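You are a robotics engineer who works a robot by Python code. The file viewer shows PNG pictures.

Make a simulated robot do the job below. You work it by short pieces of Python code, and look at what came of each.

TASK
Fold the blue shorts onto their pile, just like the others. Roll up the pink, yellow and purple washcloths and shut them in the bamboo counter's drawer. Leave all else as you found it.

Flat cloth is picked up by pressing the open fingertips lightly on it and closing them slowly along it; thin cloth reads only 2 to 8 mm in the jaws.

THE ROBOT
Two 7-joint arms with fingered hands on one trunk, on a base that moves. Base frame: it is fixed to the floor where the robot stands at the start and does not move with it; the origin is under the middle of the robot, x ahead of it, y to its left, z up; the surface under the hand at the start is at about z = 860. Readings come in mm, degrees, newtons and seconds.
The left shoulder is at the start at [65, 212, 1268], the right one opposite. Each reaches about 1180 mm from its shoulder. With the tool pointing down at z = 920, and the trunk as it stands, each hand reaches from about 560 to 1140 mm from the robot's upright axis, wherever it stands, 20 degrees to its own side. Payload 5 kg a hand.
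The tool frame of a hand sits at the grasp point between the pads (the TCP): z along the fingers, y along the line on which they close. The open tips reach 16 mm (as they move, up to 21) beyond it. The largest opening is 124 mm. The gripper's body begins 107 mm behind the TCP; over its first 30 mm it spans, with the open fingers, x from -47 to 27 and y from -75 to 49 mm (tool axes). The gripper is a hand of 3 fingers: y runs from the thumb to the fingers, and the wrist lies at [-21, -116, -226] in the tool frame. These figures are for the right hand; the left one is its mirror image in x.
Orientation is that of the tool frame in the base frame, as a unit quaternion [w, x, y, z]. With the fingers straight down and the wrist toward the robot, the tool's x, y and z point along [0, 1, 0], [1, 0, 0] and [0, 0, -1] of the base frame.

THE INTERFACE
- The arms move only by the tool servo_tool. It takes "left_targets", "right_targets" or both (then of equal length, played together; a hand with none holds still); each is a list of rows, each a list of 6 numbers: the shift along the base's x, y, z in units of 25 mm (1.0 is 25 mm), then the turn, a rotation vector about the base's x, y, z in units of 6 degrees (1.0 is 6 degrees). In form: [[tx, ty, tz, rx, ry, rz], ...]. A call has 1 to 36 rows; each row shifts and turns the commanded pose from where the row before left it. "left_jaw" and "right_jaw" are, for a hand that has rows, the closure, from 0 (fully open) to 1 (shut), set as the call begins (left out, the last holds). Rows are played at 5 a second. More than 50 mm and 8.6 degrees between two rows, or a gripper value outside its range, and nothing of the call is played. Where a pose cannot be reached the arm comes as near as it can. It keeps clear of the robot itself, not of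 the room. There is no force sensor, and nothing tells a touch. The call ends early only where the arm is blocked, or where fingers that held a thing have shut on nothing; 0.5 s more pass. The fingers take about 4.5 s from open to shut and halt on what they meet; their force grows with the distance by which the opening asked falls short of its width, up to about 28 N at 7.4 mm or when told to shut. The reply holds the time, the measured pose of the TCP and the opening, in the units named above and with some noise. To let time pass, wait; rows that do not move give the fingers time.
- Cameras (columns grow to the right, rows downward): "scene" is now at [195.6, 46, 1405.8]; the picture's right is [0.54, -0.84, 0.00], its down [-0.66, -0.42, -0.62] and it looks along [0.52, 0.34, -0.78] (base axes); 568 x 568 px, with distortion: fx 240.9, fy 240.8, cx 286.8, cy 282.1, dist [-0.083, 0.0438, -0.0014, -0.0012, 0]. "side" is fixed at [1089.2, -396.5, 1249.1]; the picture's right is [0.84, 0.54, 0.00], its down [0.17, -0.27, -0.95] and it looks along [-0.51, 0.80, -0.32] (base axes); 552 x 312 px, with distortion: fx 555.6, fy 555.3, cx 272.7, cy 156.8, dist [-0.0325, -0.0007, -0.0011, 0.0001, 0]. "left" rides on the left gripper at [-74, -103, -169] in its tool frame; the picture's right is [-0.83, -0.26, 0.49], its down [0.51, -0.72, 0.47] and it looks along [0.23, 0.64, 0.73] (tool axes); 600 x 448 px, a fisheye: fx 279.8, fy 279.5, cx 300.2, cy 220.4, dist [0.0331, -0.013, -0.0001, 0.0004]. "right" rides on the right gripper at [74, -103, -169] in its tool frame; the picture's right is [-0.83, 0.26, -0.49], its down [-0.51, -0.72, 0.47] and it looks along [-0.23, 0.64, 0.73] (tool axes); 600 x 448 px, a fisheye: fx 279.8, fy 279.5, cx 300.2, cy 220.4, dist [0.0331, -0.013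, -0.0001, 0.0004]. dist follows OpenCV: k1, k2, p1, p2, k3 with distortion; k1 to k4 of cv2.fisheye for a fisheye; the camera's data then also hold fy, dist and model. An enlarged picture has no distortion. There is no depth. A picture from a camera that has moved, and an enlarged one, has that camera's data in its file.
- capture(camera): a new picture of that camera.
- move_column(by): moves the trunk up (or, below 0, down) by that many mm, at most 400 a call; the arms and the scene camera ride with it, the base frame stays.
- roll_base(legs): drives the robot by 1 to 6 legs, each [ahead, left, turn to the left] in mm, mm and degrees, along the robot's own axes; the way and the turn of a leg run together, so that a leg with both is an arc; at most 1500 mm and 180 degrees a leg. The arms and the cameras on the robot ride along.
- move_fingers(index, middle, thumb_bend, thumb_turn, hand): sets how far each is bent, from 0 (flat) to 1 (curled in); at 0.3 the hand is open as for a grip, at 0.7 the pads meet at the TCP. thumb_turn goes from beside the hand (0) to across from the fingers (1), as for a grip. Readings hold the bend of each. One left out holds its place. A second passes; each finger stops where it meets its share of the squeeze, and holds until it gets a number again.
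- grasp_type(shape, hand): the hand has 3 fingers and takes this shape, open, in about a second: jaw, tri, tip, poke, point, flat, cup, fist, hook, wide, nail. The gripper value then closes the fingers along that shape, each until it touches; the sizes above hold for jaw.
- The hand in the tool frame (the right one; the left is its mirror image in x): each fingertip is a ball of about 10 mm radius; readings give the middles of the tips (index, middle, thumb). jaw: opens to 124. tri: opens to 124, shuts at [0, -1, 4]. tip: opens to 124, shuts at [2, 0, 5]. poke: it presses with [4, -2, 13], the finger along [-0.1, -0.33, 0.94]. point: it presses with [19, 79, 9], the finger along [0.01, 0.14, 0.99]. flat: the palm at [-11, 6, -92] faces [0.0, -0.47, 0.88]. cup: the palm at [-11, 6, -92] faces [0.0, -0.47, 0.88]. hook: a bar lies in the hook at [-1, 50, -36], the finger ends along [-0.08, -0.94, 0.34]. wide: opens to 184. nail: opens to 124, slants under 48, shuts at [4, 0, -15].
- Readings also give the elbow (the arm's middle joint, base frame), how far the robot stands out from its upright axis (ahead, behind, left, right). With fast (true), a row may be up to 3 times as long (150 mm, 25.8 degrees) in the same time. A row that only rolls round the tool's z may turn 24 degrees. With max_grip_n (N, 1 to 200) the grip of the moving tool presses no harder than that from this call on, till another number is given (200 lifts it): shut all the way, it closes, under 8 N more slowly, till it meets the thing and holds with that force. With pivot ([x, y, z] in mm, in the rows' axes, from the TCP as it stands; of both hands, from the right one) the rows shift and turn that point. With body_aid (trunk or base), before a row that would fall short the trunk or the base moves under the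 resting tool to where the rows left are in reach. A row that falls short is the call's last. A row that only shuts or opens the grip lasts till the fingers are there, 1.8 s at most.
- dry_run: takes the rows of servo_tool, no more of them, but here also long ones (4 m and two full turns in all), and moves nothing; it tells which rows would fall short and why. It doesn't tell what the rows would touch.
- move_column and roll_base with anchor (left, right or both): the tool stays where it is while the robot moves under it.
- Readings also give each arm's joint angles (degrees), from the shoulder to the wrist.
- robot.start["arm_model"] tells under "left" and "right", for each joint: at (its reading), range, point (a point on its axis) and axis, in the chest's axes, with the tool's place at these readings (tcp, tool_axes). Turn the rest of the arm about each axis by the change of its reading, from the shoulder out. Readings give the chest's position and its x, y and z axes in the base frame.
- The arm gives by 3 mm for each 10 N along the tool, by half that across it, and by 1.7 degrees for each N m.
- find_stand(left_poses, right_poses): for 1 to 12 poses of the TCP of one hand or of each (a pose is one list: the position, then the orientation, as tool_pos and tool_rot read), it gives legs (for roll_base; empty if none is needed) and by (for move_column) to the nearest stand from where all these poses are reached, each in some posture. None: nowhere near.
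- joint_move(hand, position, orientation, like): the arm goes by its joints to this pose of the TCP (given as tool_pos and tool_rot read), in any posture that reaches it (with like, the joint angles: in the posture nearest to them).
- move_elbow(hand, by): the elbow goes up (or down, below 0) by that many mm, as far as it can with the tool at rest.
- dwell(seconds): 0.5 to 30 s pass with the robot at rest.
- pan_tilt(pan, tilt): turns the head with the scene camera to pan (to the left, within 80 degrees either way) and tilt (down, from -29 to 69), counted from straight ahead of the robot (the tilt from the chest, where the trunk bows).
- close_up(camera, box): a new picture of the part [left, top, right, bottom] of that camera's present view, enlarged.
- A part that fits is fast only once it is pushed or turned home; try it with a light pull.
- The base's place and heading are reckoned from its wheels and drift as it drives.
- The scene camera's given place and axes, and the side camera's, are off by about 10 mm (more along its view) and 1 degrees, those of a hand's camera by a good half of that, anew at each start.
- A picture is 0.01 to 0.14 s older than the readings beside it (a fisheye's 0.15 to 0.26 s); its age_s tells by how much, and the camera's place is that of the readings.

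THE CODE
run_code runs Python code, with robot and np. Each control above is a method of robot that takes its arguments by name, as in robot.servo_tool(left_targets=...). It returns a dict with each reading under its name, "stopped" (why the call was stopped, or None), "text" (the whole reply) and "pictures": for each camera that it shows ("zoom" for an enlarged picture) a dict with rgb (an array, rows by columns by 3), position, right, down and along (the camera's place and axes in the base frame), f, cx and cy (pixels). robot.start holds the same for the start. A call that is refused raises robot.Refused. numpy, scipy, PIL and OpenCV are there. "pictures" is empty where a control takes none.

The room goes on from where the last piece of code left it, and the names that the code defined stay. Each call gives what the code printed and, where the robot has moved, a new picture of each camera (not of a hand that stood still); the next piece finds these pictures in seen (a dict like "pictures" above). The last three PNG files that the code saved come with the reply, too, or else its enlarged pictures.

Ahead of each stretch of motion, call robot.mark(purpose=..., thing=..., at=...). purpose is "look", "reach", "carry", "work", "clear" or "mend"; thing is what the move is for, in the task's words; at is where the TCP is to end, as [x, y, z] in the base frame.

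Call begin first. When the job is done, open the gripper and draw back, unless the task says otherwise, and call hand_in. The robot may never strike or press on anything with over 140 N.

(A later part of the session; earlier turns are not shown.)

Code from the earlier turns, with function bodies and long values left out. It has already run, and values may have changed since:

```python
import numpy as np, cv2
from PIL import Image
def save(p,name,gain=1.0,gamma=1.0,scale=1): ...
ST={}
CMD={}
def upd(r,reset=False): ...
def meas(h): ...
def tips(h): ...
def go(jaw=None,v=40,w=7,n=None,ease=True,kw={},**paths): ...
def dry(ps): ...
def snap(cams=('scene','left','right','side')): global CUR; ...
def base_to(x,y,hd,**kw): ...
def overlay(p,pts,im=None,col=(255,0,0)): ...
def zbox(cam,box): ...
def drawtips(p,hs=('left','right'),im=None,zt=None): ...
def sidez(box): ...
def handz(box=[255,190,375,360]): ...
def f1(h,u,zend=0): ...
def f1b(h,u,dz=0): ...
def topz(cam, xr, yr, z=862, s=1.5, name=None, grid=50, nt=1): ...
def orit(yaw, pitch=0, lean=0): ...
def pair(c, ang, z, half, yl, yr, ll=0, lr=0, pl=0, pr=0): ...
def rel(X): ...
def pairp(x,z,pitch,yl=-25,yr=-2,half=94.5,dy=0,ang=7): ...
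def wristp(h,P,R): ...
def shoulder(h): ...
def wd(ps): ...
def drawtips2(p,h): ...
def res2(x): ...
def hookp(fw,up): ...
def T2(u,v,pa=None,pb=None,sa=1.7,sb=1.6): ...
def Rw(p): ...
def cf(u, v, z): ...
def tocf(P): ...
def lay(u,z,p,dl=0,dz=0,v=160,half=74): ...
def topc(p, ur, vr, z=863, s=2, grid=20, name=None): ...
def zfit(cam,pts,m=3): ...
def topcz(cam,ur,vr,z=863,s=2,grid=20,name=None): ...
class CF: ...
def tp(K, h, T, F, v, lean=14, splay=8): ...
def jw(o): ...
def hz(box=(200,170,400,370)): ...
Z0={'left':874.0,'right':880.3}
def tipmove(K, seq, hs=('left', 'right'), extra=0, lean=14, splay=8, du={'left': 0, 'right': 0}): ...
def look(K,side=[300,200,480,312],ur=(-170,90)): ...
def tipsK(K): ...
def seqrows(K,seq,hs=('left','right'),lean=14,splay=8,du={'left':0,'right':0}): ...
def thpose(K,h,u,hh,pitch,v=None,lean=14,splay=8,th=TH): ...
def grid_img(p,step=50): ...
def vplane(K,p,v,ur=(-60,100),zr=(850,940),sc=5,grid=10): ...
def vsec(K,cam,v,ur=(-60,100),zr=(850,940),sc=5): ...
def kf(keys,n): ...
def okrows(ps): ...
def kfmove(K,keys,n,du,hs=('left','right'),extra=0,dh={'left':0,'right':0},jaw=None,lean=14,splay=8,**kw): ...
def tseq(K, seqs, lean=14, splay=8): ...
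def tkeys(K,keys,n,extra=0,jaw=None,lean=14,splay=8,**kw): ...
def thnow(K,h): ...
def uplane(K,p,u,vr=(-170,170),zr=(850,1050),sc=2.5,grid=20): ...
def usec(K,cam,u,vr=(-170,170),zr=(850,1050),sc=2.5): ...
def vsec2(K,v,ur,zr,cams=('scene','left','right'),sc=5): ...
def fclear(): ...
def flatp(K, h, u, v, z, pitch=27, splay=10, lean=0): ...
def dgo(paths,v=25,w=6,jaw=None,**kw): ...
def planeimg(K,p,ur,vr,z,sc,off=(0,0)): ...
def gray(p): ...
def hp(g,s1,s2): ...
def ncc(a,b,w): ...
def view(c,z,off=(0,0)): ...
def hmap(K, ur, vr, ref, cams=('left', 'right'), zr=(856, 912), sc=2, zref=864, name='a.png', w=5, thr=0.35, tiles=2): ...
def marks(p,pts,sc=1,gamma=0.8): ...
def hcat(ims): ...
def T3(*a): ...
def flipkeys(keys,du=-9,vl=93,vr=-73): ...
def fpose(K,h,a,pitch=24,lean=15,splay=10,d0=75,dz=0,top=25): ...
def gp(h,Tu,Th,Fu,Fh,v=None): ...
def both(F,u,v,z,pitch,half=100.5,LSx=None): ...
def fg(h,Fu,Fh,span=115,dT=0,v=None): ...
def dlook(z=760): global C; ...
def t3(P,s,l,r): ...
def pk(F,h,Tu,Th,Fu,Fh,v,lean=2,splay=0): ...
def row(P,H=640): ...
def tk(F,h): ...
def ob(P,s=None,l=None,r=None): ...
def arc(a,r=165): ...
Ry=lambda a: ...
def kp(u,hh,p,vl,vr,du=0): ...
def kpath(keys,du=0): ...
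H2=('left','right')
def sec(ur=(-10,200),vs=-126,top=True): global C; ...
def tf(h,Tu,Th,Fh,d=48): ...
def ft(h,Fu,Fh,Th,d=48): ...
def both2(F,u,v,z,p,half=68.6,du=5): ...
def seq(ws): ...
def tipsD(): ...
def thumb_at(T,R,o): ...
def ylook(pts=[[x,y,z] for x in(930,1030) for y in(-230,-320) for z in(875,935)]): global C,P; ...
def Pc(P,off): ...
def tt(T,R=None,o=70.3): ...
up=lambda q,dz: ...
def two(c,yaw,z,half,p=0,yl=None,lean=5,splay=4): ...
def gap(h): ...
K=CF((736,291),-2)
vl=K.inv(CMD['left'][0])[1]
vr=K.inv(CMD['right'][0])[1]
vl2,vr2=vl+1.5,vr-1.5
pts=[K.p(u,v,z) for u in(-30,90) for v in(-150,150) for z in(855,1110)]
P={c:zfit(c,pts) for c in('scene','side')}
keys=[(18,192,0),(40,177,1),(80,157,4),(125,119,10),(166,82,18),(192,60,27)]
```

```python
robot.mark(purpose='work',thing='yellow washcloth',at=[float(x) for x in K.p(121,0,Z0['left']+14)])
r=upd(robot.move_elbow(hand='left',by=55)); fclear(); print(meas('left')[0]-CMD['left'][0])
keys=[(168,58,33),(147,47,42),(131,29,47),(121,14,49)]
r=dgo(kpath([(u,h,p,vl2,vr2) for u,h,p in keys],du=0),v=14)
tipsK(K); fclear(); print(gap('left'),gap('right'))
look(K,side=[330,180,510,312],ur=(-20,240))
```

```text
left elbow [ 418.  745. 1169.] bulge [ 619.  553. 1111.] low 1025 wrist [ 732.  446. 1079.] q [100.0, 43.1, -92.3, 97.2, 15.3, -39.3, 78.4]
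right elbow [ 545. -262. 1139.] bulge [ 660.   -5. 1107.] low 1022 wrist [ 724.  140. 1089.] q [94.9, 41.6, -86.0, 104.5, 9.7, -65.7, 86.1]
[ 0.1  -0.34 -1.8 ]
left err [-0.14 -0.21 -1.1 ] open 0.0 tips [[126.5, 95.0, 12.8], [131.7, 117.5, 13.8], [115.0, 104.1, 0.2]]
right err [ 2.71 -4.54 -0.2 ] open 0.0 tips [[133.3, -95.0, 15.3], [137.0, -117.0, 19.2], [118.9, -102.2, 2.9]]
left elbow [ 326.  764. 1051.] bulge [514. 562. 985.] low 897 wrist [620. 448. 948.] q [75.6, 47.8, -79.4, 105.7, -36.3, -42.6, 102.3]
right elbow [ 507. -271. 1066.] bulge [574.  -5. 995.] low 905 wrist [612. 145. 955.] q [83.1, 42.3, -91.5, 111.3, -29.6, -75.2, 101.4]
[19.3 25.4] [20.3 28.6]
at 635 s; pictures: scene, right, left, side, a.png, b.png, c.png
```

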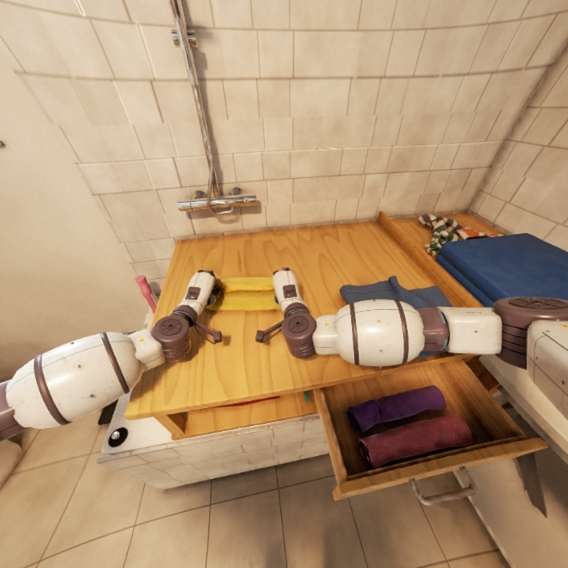

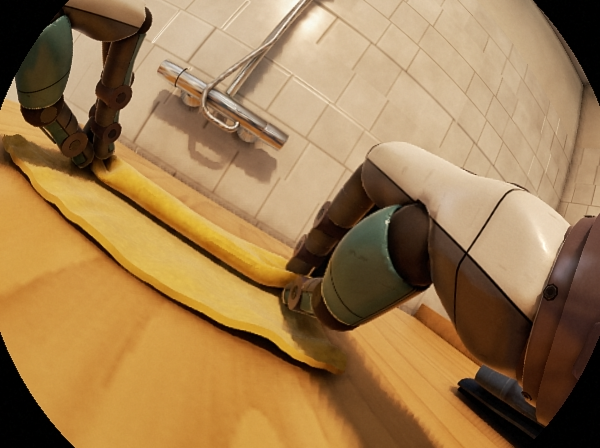

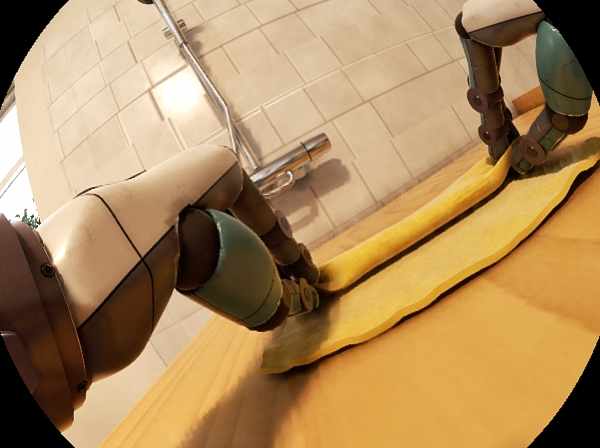

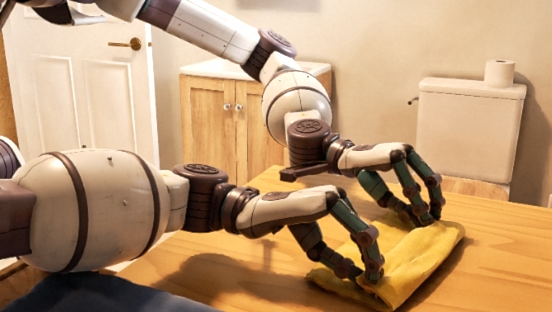

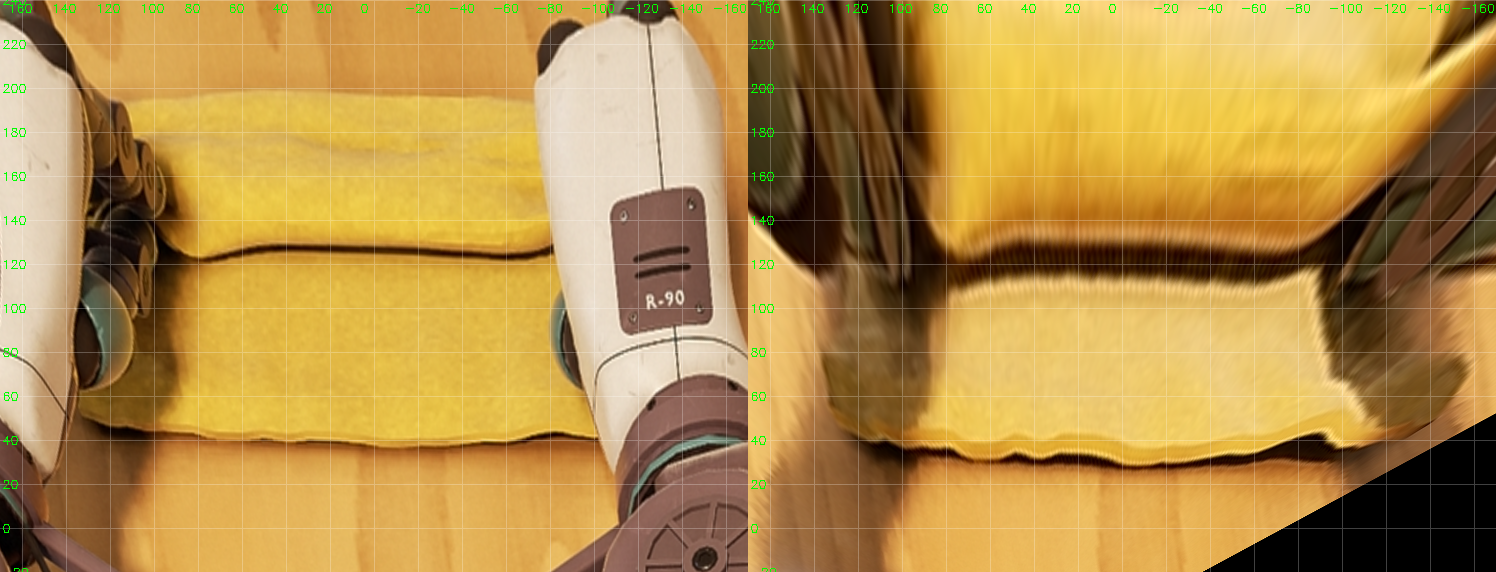

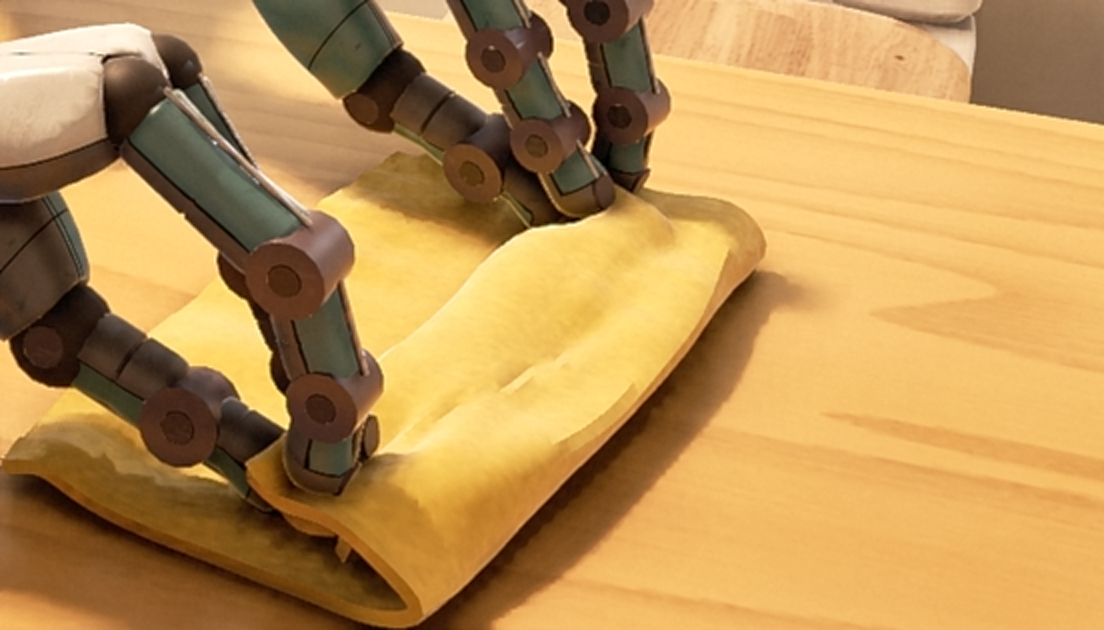

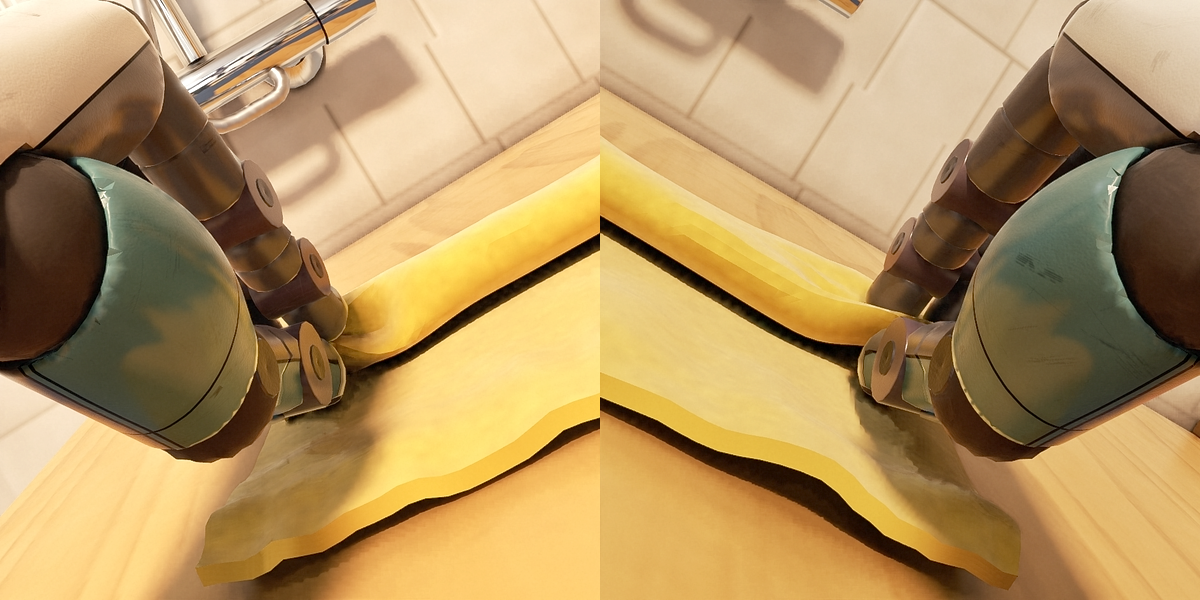

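```python
VG={'left':vl2,'right':vr2}; S={'left':0,'right':4}
robot.mark(purpose='clear',thing='yellow washcloth',at=[float(x) for x in K.p(114,0,Z0['left']+18)])
r=dgo({h:[gp(h,109+S[h],2,132+S[h],22)[0],gp(h,100+S[h],4,131+S[h],20)[0],gp(h,93+S[h],14,131+S[h],18)[0]] for h in H2},v=8,w=6,jaw={h:jw(15) for h in H2})
tipsK(K)
q1={h:gp(h,94+S[h],40,136+S[h],42)[0] for h in H2}
LS=dict(lean=9,splay=4); VG={'left':70,'right':-66}
robot.mark(purpose='reach',thing='yellow washcloth',at=[float(x) for x in K.p(226,0,Z0['left']+30)])
ps={h:[q1[h],tf(h,165,50,50),tf(h,204,32,30)] for h in H2}
r=dgo(ps,v=18,jaw={h:jw(26.5) for h in H2})
tipsK(K); fclear()
sec(ur=(10,220),vs=-131)
```

```text
left err [-0.61 -0.26 -1.72] open 12.5 tips [[128.3, 93.5, 15.9], [129.5, 117.5, 14.7], [98.6, 103.7, 14.3]]
right err [ 2.16 -4.47  0.28] open 14.4 tips [[133.4, -94.0, 18.3], [134.2, -116.5, 15.9], [97.8, -105.5, 15.1]]
left err [-0.68 -0.1  -1.73] open 28.1 tips [[250.1, 60.2, 29.7], [251.7, 83.6, 25.1], [203.8, 72.0, 31.6]]
right err [ 2.51 -4.83 -0.13] open 24.7 tips [[251.4, -61.2, 30.6], [251.4, -84.5, 26.8], [205.0, -72.9, 31.7]]
left elbow [ 499.  657. 1213.] bulge [ 733.  507. 1160.] low 1075 wrist [ 865.  423. 1131.] q [108.1, 29.3, -96.0, 73.4, 72.2, -45.8, 41.7]
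right elbow [ 583. -196. 1157.] bulge [ 758.   27. 1146.] low 1061 wrist [ 856.  152. 1139.] q [98.7, 33.0, -80.8, 83.0, 50.4, -62.9, 63.9]
at 640 s; pictures: scene, right, left, side, a.png, b.png
```

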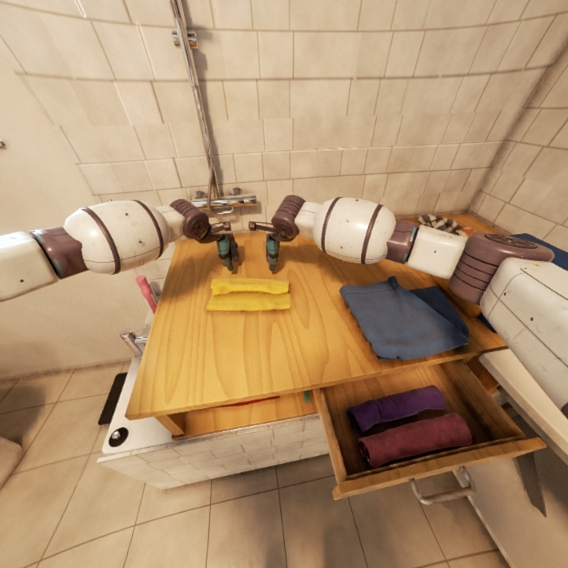

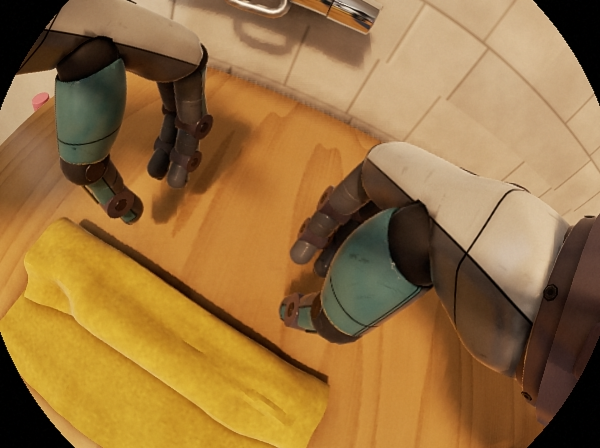

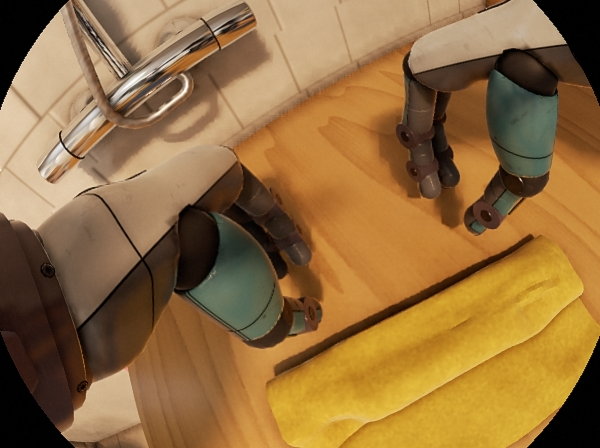

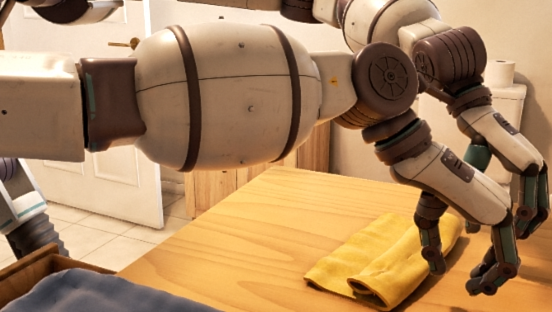

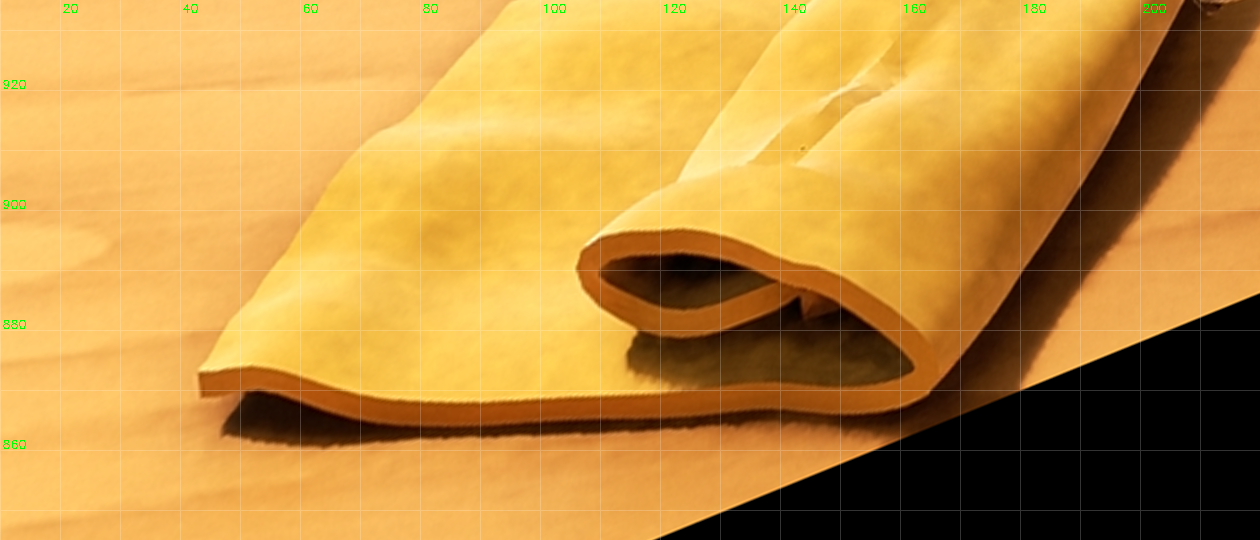

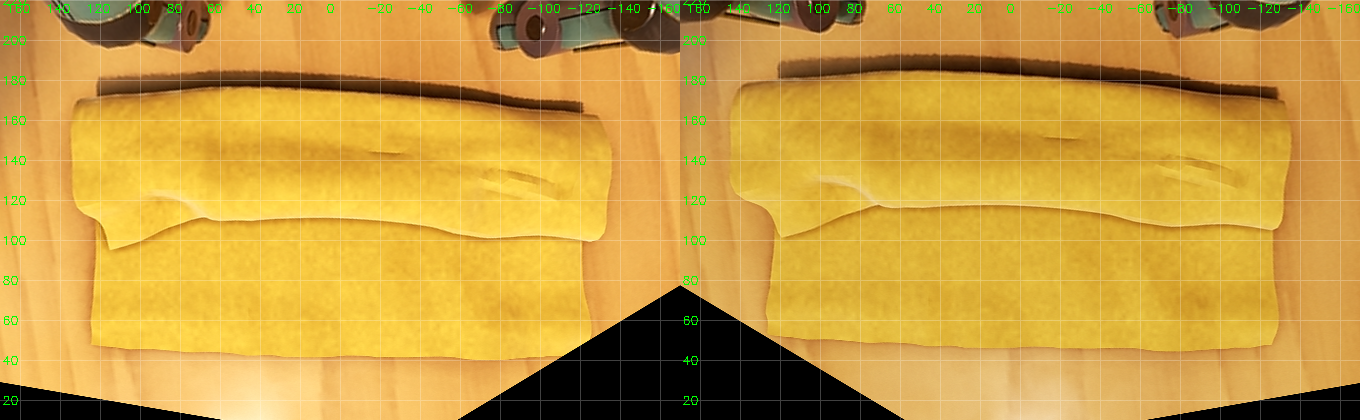

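```python
pts=[K.p(u,v,z) for u in(80,185) for v in(30,140) for z in(860,900)]
P={c:zfit(c,pts) for c in('scene','left','right')}
Image.fromarray(row(P,560)).save('a.png')
save(zfit('side',pts),'b.png',scale=2)
```

```text
at 640 s; pictures: a.png, b.png
```

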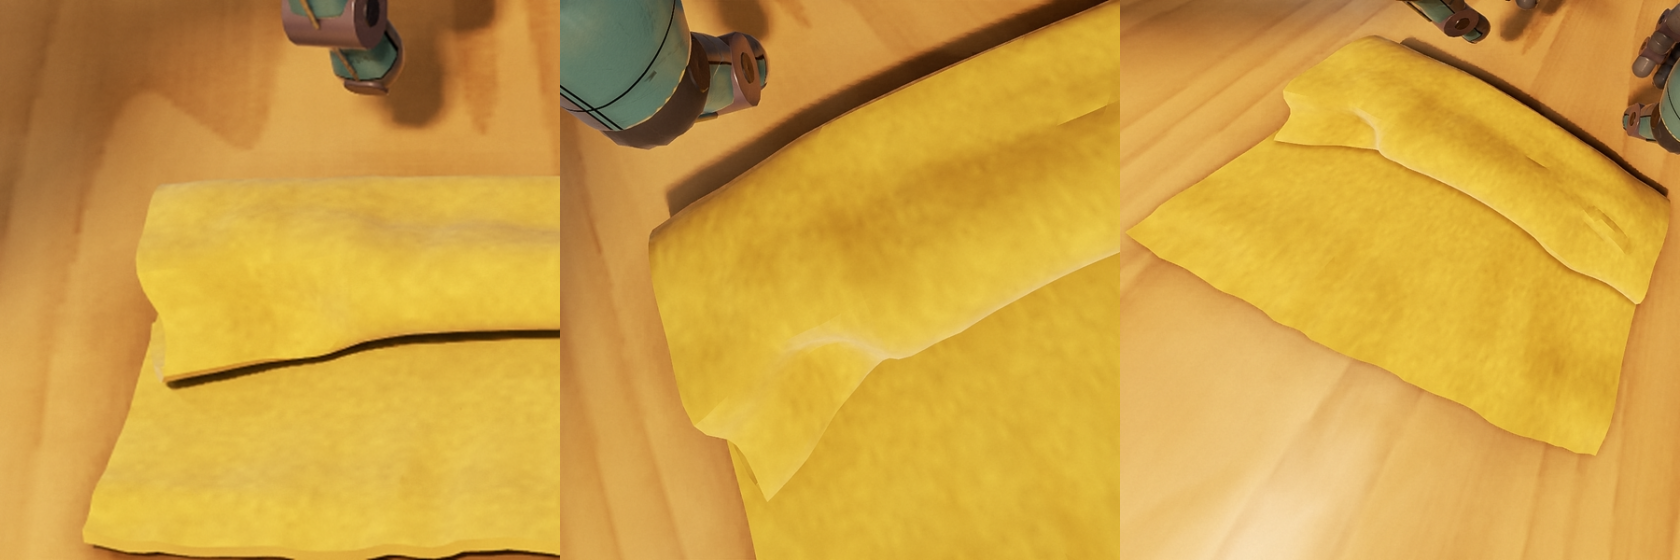

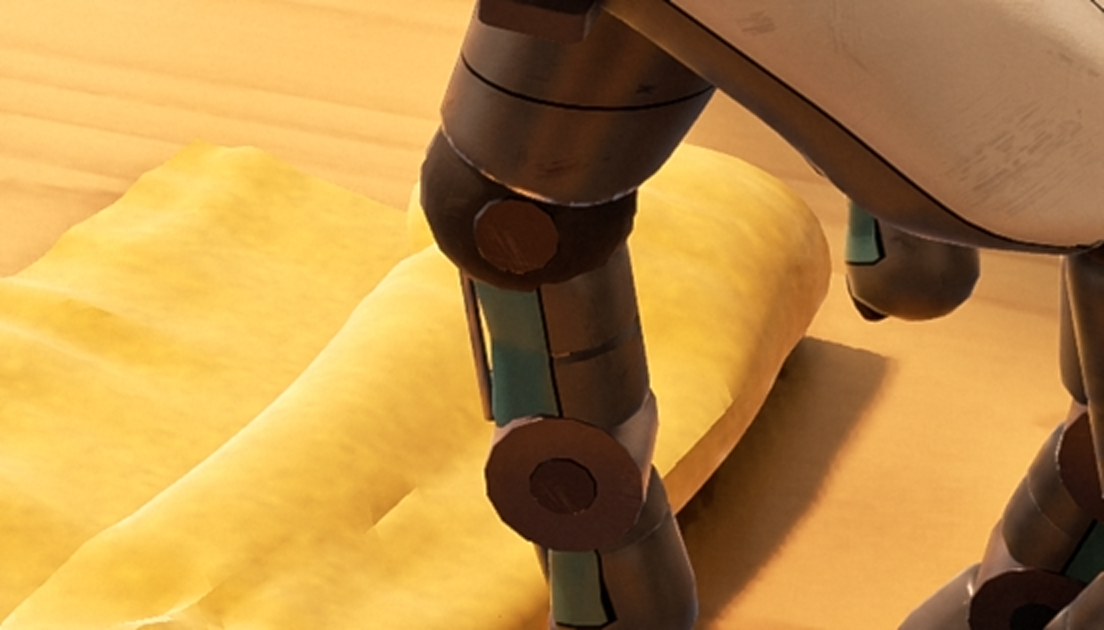

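```python
VG={'left':78,'right':-66}
robot.mark(purpose='work',thing='yellow washcloth',at=[float(x) for x in K.p(135,0,Z0['left']+14)])
RE={'left':175,'right':177}
keys=[(19,12,12),(11,3,4),(0,3,4),(-17,12,4),(-38,20,4),(-56,23,4)]
r=dgo({h:[tf(h,RE[h]+u,a,b) for u,a,b in keys] for h in H2},v=9,w=4)
tipsK(K); fclear()
sec(ur=(10,210),vs=-131)
```

```text
left err [-0.5  -0.18 -2.12] open 28.1 tips [[162.0, 68.2, 3.6], [161.8, 91.7, -1.2], [119.4, 79.8, 21.9]]
right err [ 2.77 -4.74 -0.42] open 24.7 tips [[165.1, -61.2, 4.5], [163.7, -84.5, 0.9], [122.1, -72.7, 22.1]]
left elbow [ 498.  661. 1219.] bulge [ 734.  513. 1165.] low 1080 wrist [ 866.  430. 1135.] q [109.0, 29.8, -97.0, 73.4, 88.3, -62.2, 36.0]
right elbow [ 583. -195. 1154.] bulge [ 760.   27. 1147.] low 1062 wrist [ 859.  151. 1143.] q [98.5, 32.8, -79.6, 82.6, 69.4, -74.1, 59.9]
at 644 s; pictures: scene, right, left, side, a.png, b.png
```

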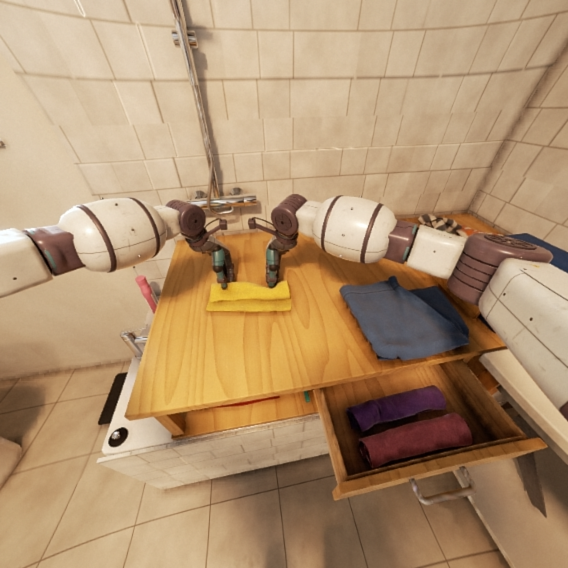

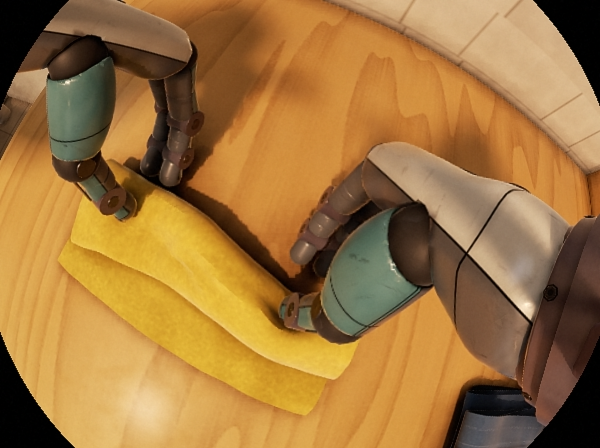

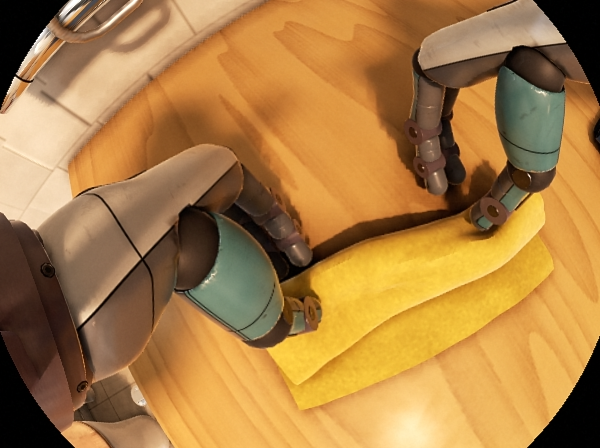

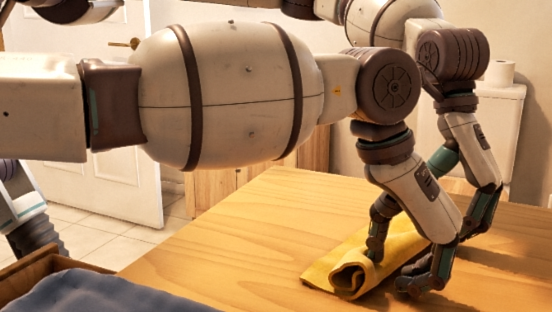

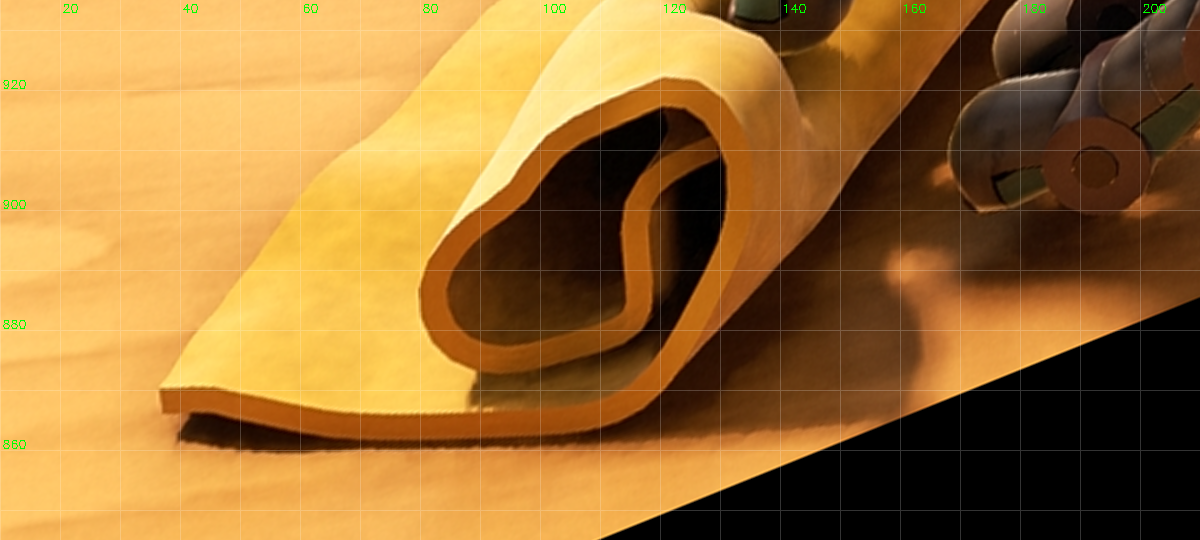

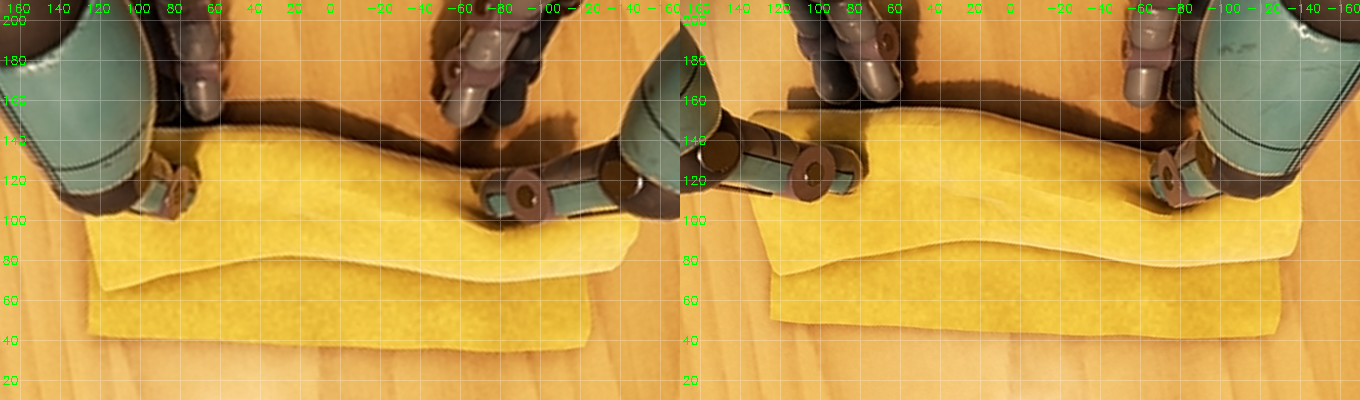

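```python
pts=[K.p(u,v,z) for u in(35,160) for v in(-140,140) for z in(860,910)]
save(zfit('scene',pts),'c.png',scale=2.4)
pts=[K.p(u,v,z) for u in(50,160) for v in(10,140) for z in(860,900)]
P={c:zfit(c,pts) for c in('scene','left','right')}
Image.fromarray(row(P,560)).save('a.png')
```

```text
at 644 s; pictures: c.png, a.png
```

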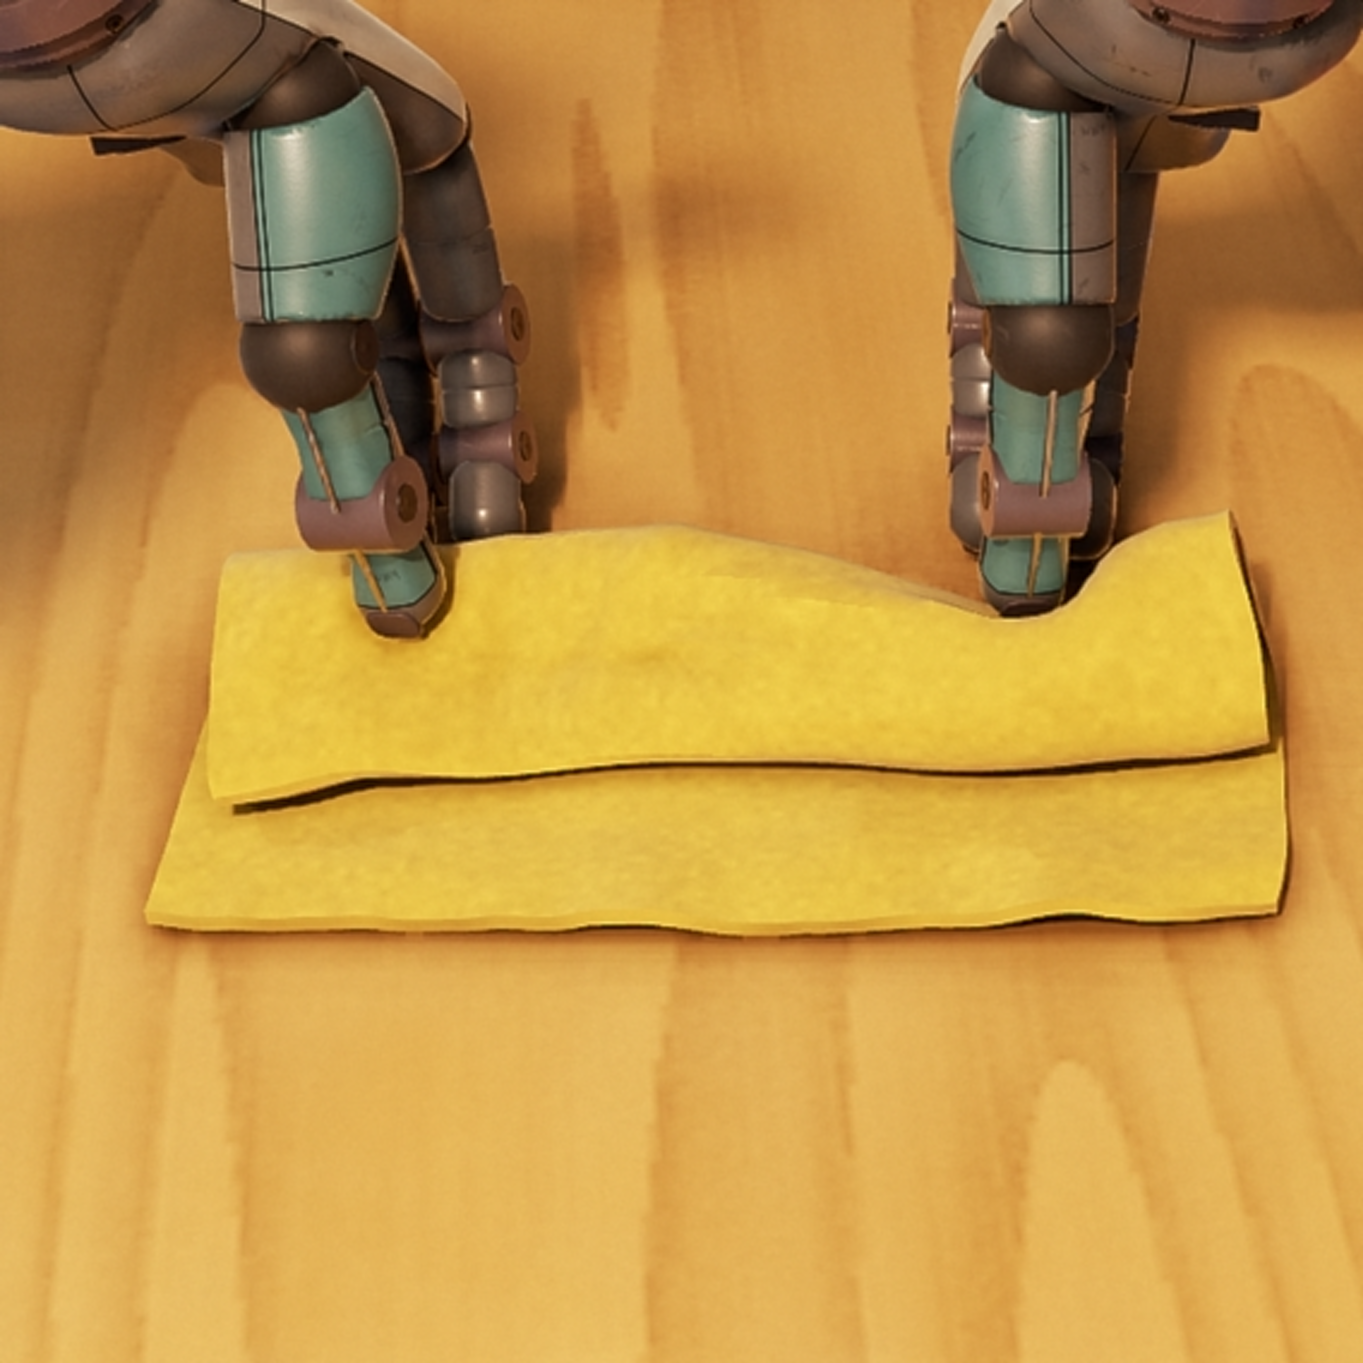

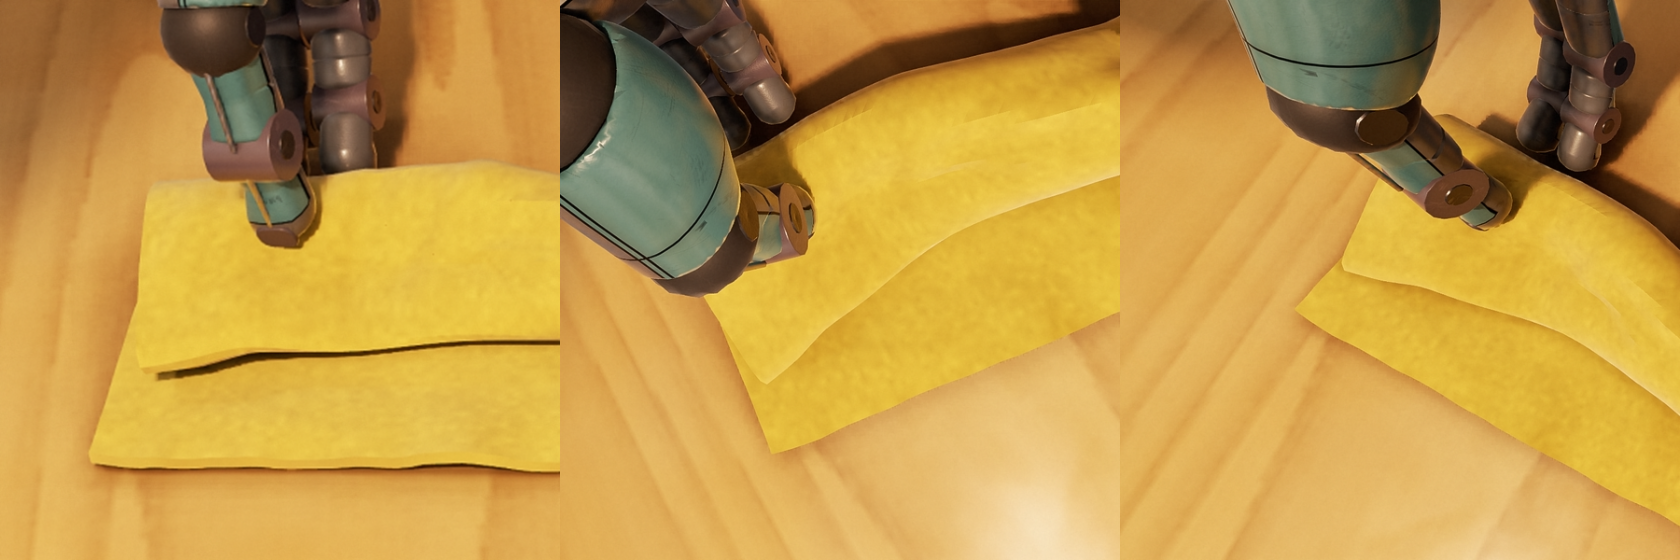

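```python
robot.mark(purpose='work',thing='yellow washcloth',at=[float(x) for x in K.p(105,0,Z0['left']+22)])
def ftv(h,Fu,Fh,Th,v,d=48):
    return gp(h,Fu-np.sqrt(d*d-(Fh-Th)**2),Th,Fu,Fh,v=v)[0]
pl=[ftv('left',160,7,30,84),ftv('left',148,9,32,88),ftv('left',133,16,38,88),ftv('left',116,22,42,88)]
pr=[tf('right',116,24,5),tf('right',109,24,5),tf('right',101,25,5),tf('right',93,25,5)]
r=dgo({'left':pl,'right':pr},v=8,w=4)
tipsK(K)
sec(ur=(0,200),vs=-131)
save(zfit('scene',[K.p(u,v,z) for u in(35,160) for v in(-140,140) for z in(860,910)]),'c.png',scale=1.6)
```

```text
left err [-0.4   0.19 -1.77] open 28.1 tips [[115.0, 78.5, 21.9], [114.7, 102.0, 17.2], [72.9, 90.2, 41.3]]
right err [ 3.39 -5.42  0.13] open 24.7 tips [[137.4, -61.8, 6.1], [135.8, -85.2, 2.5], [94.7, -73.3, 24.7]]
at 646 s; pictures: scene, right, left, side, a.png, b.png, c.png
```

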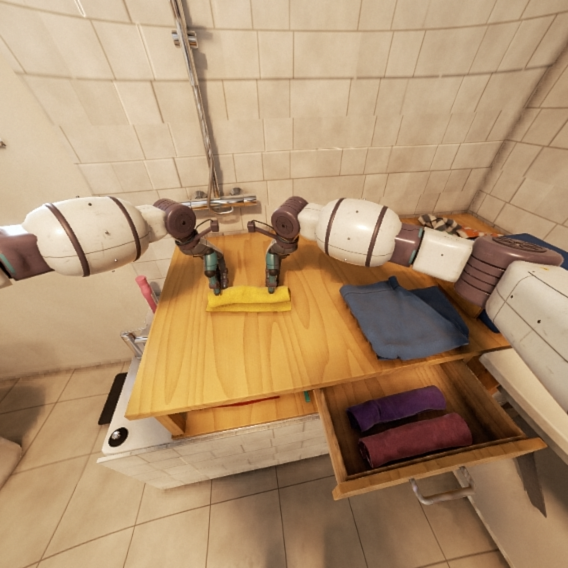

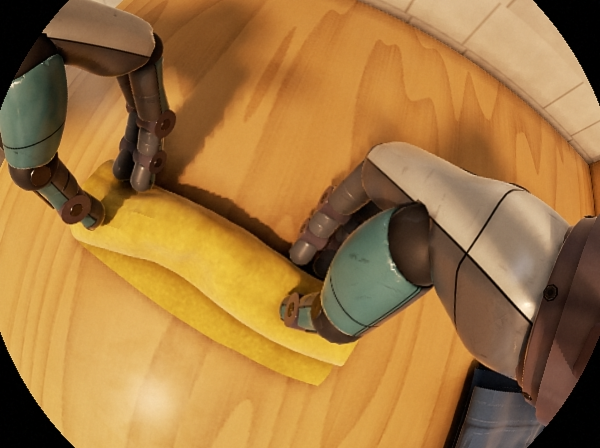

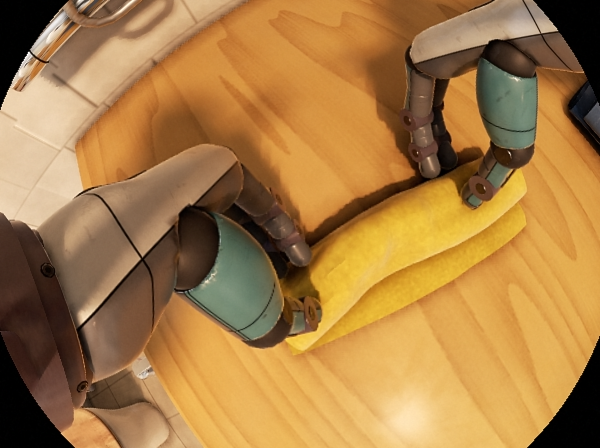

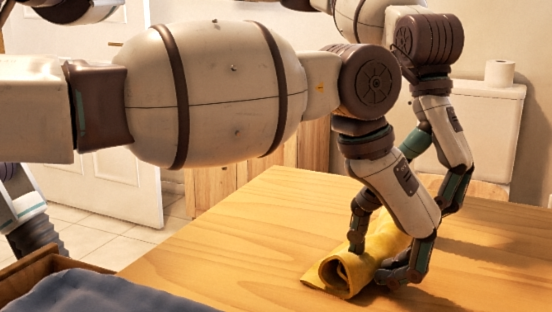

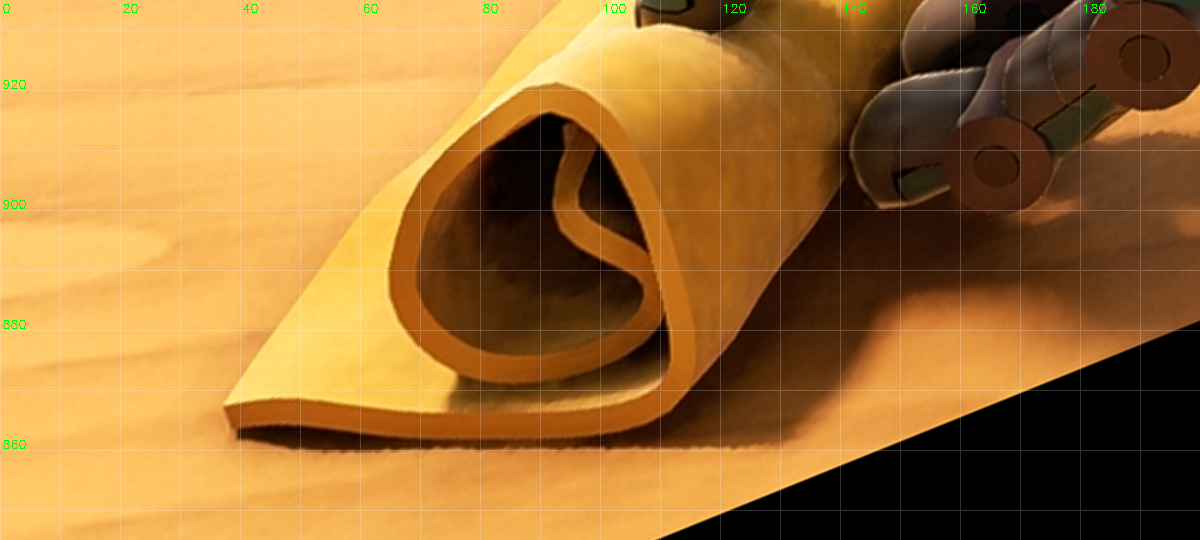

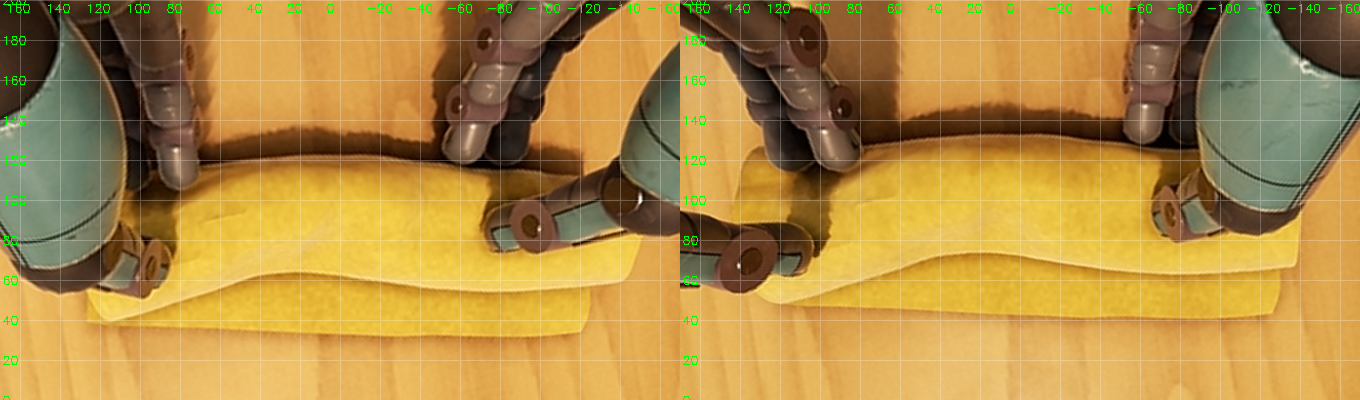

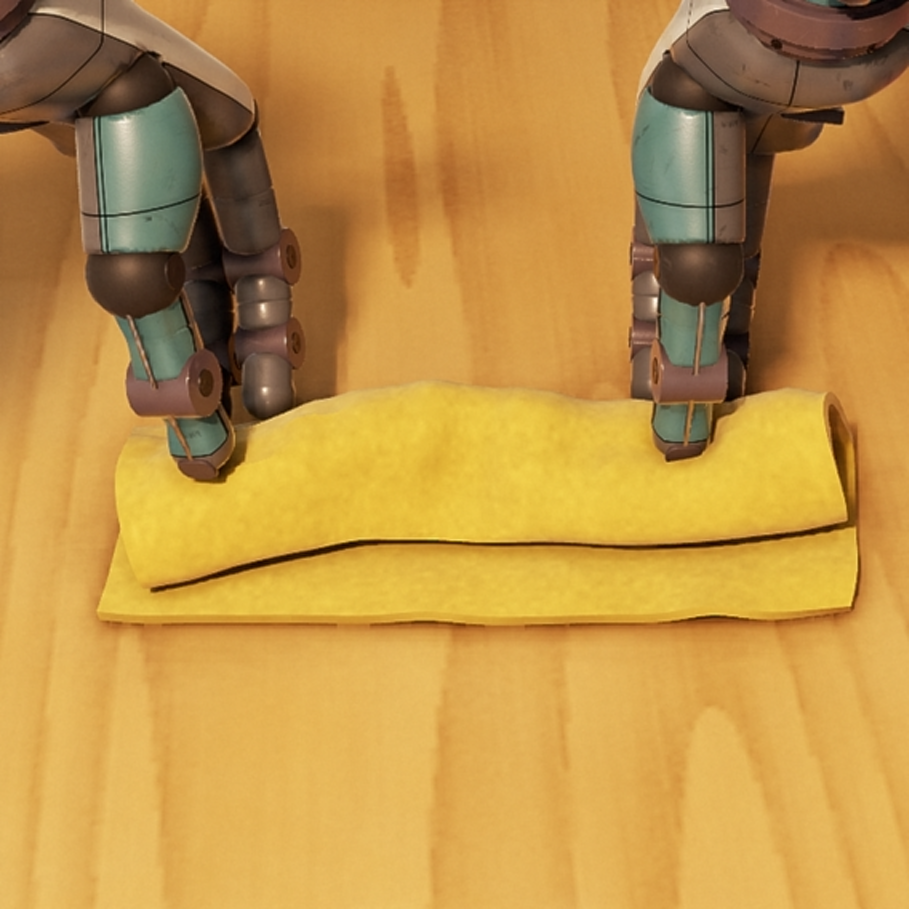

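```python
pts=[K.p(u,v,z) for u in(35,110) for v in(60,135) for z in(860,895)]
P={c:zfit(c,pts) for c in('scene','left','right')}
im=row(P,560).astype(float); im=np.clip((im-im.mean((0,1)))*1.8+im.mean((0,1))*0.85,0,255).astype(np.uint8)
Image.fromarray(im).save('a.png')
```

```text
at 646 s; pictures: a.png
```

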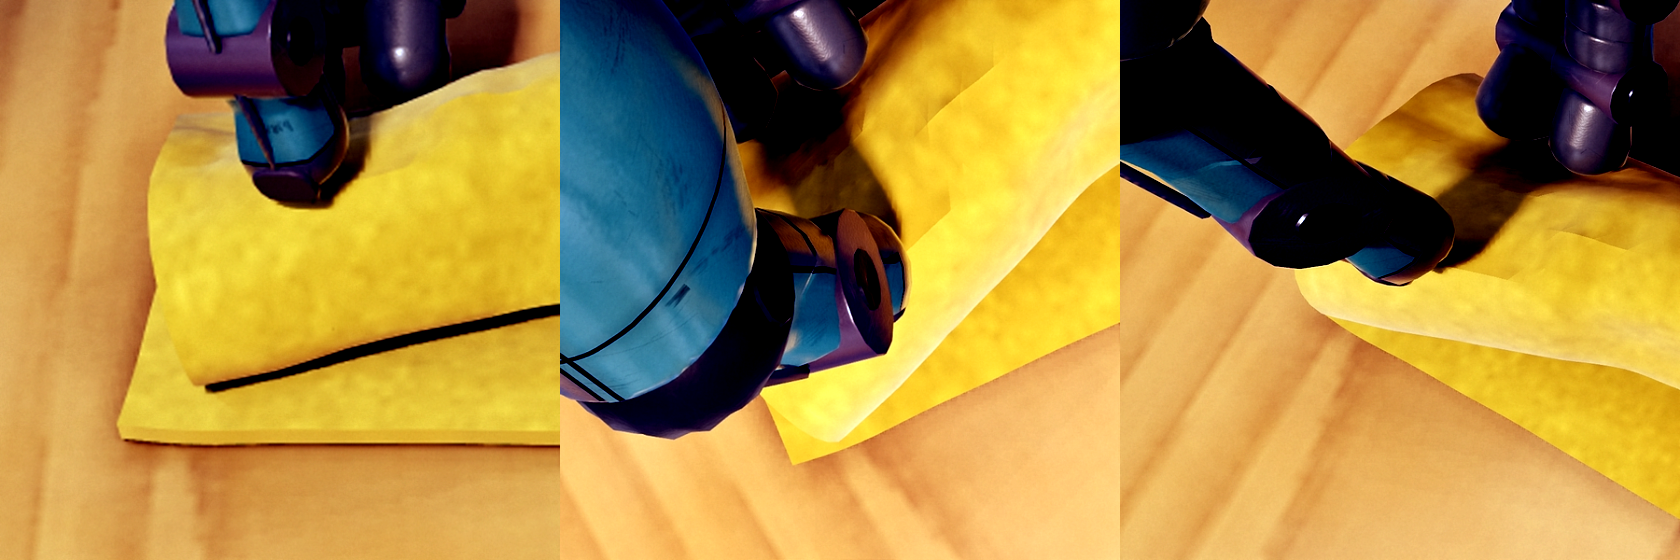

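```python
VG={'left':66,'right':-66}
robot.mark(purpose='work',thing='yellow washcloth',at=[float(x) for x in K.p(85,0,Z0['left']+26)])
r=dgo({'left':[ftv('left',130,20,40,84),ftv('left',140,12,33,74),ftv('left',139,5,27,66)]},v=10,w=4)
tipsK(K)
sec(ur=(0,200),vs=-131)
```

```text
left err [-0.17 -0.19 -1.76] open 28.1 tips [[138.3, 56.1, 5.0], [137.9, 79.6, 0.3], [97.2, 67.9, 26.2]]
right err [ 2.49 -5.02  0.13] open 24.7 tips [[136.4, -61.4, 6.1], [134.9, -84.8, 2.5], [93.8, -73.0, 24.7]]
at 647 s; pictures: scene, left, side, a.png, b.png
```

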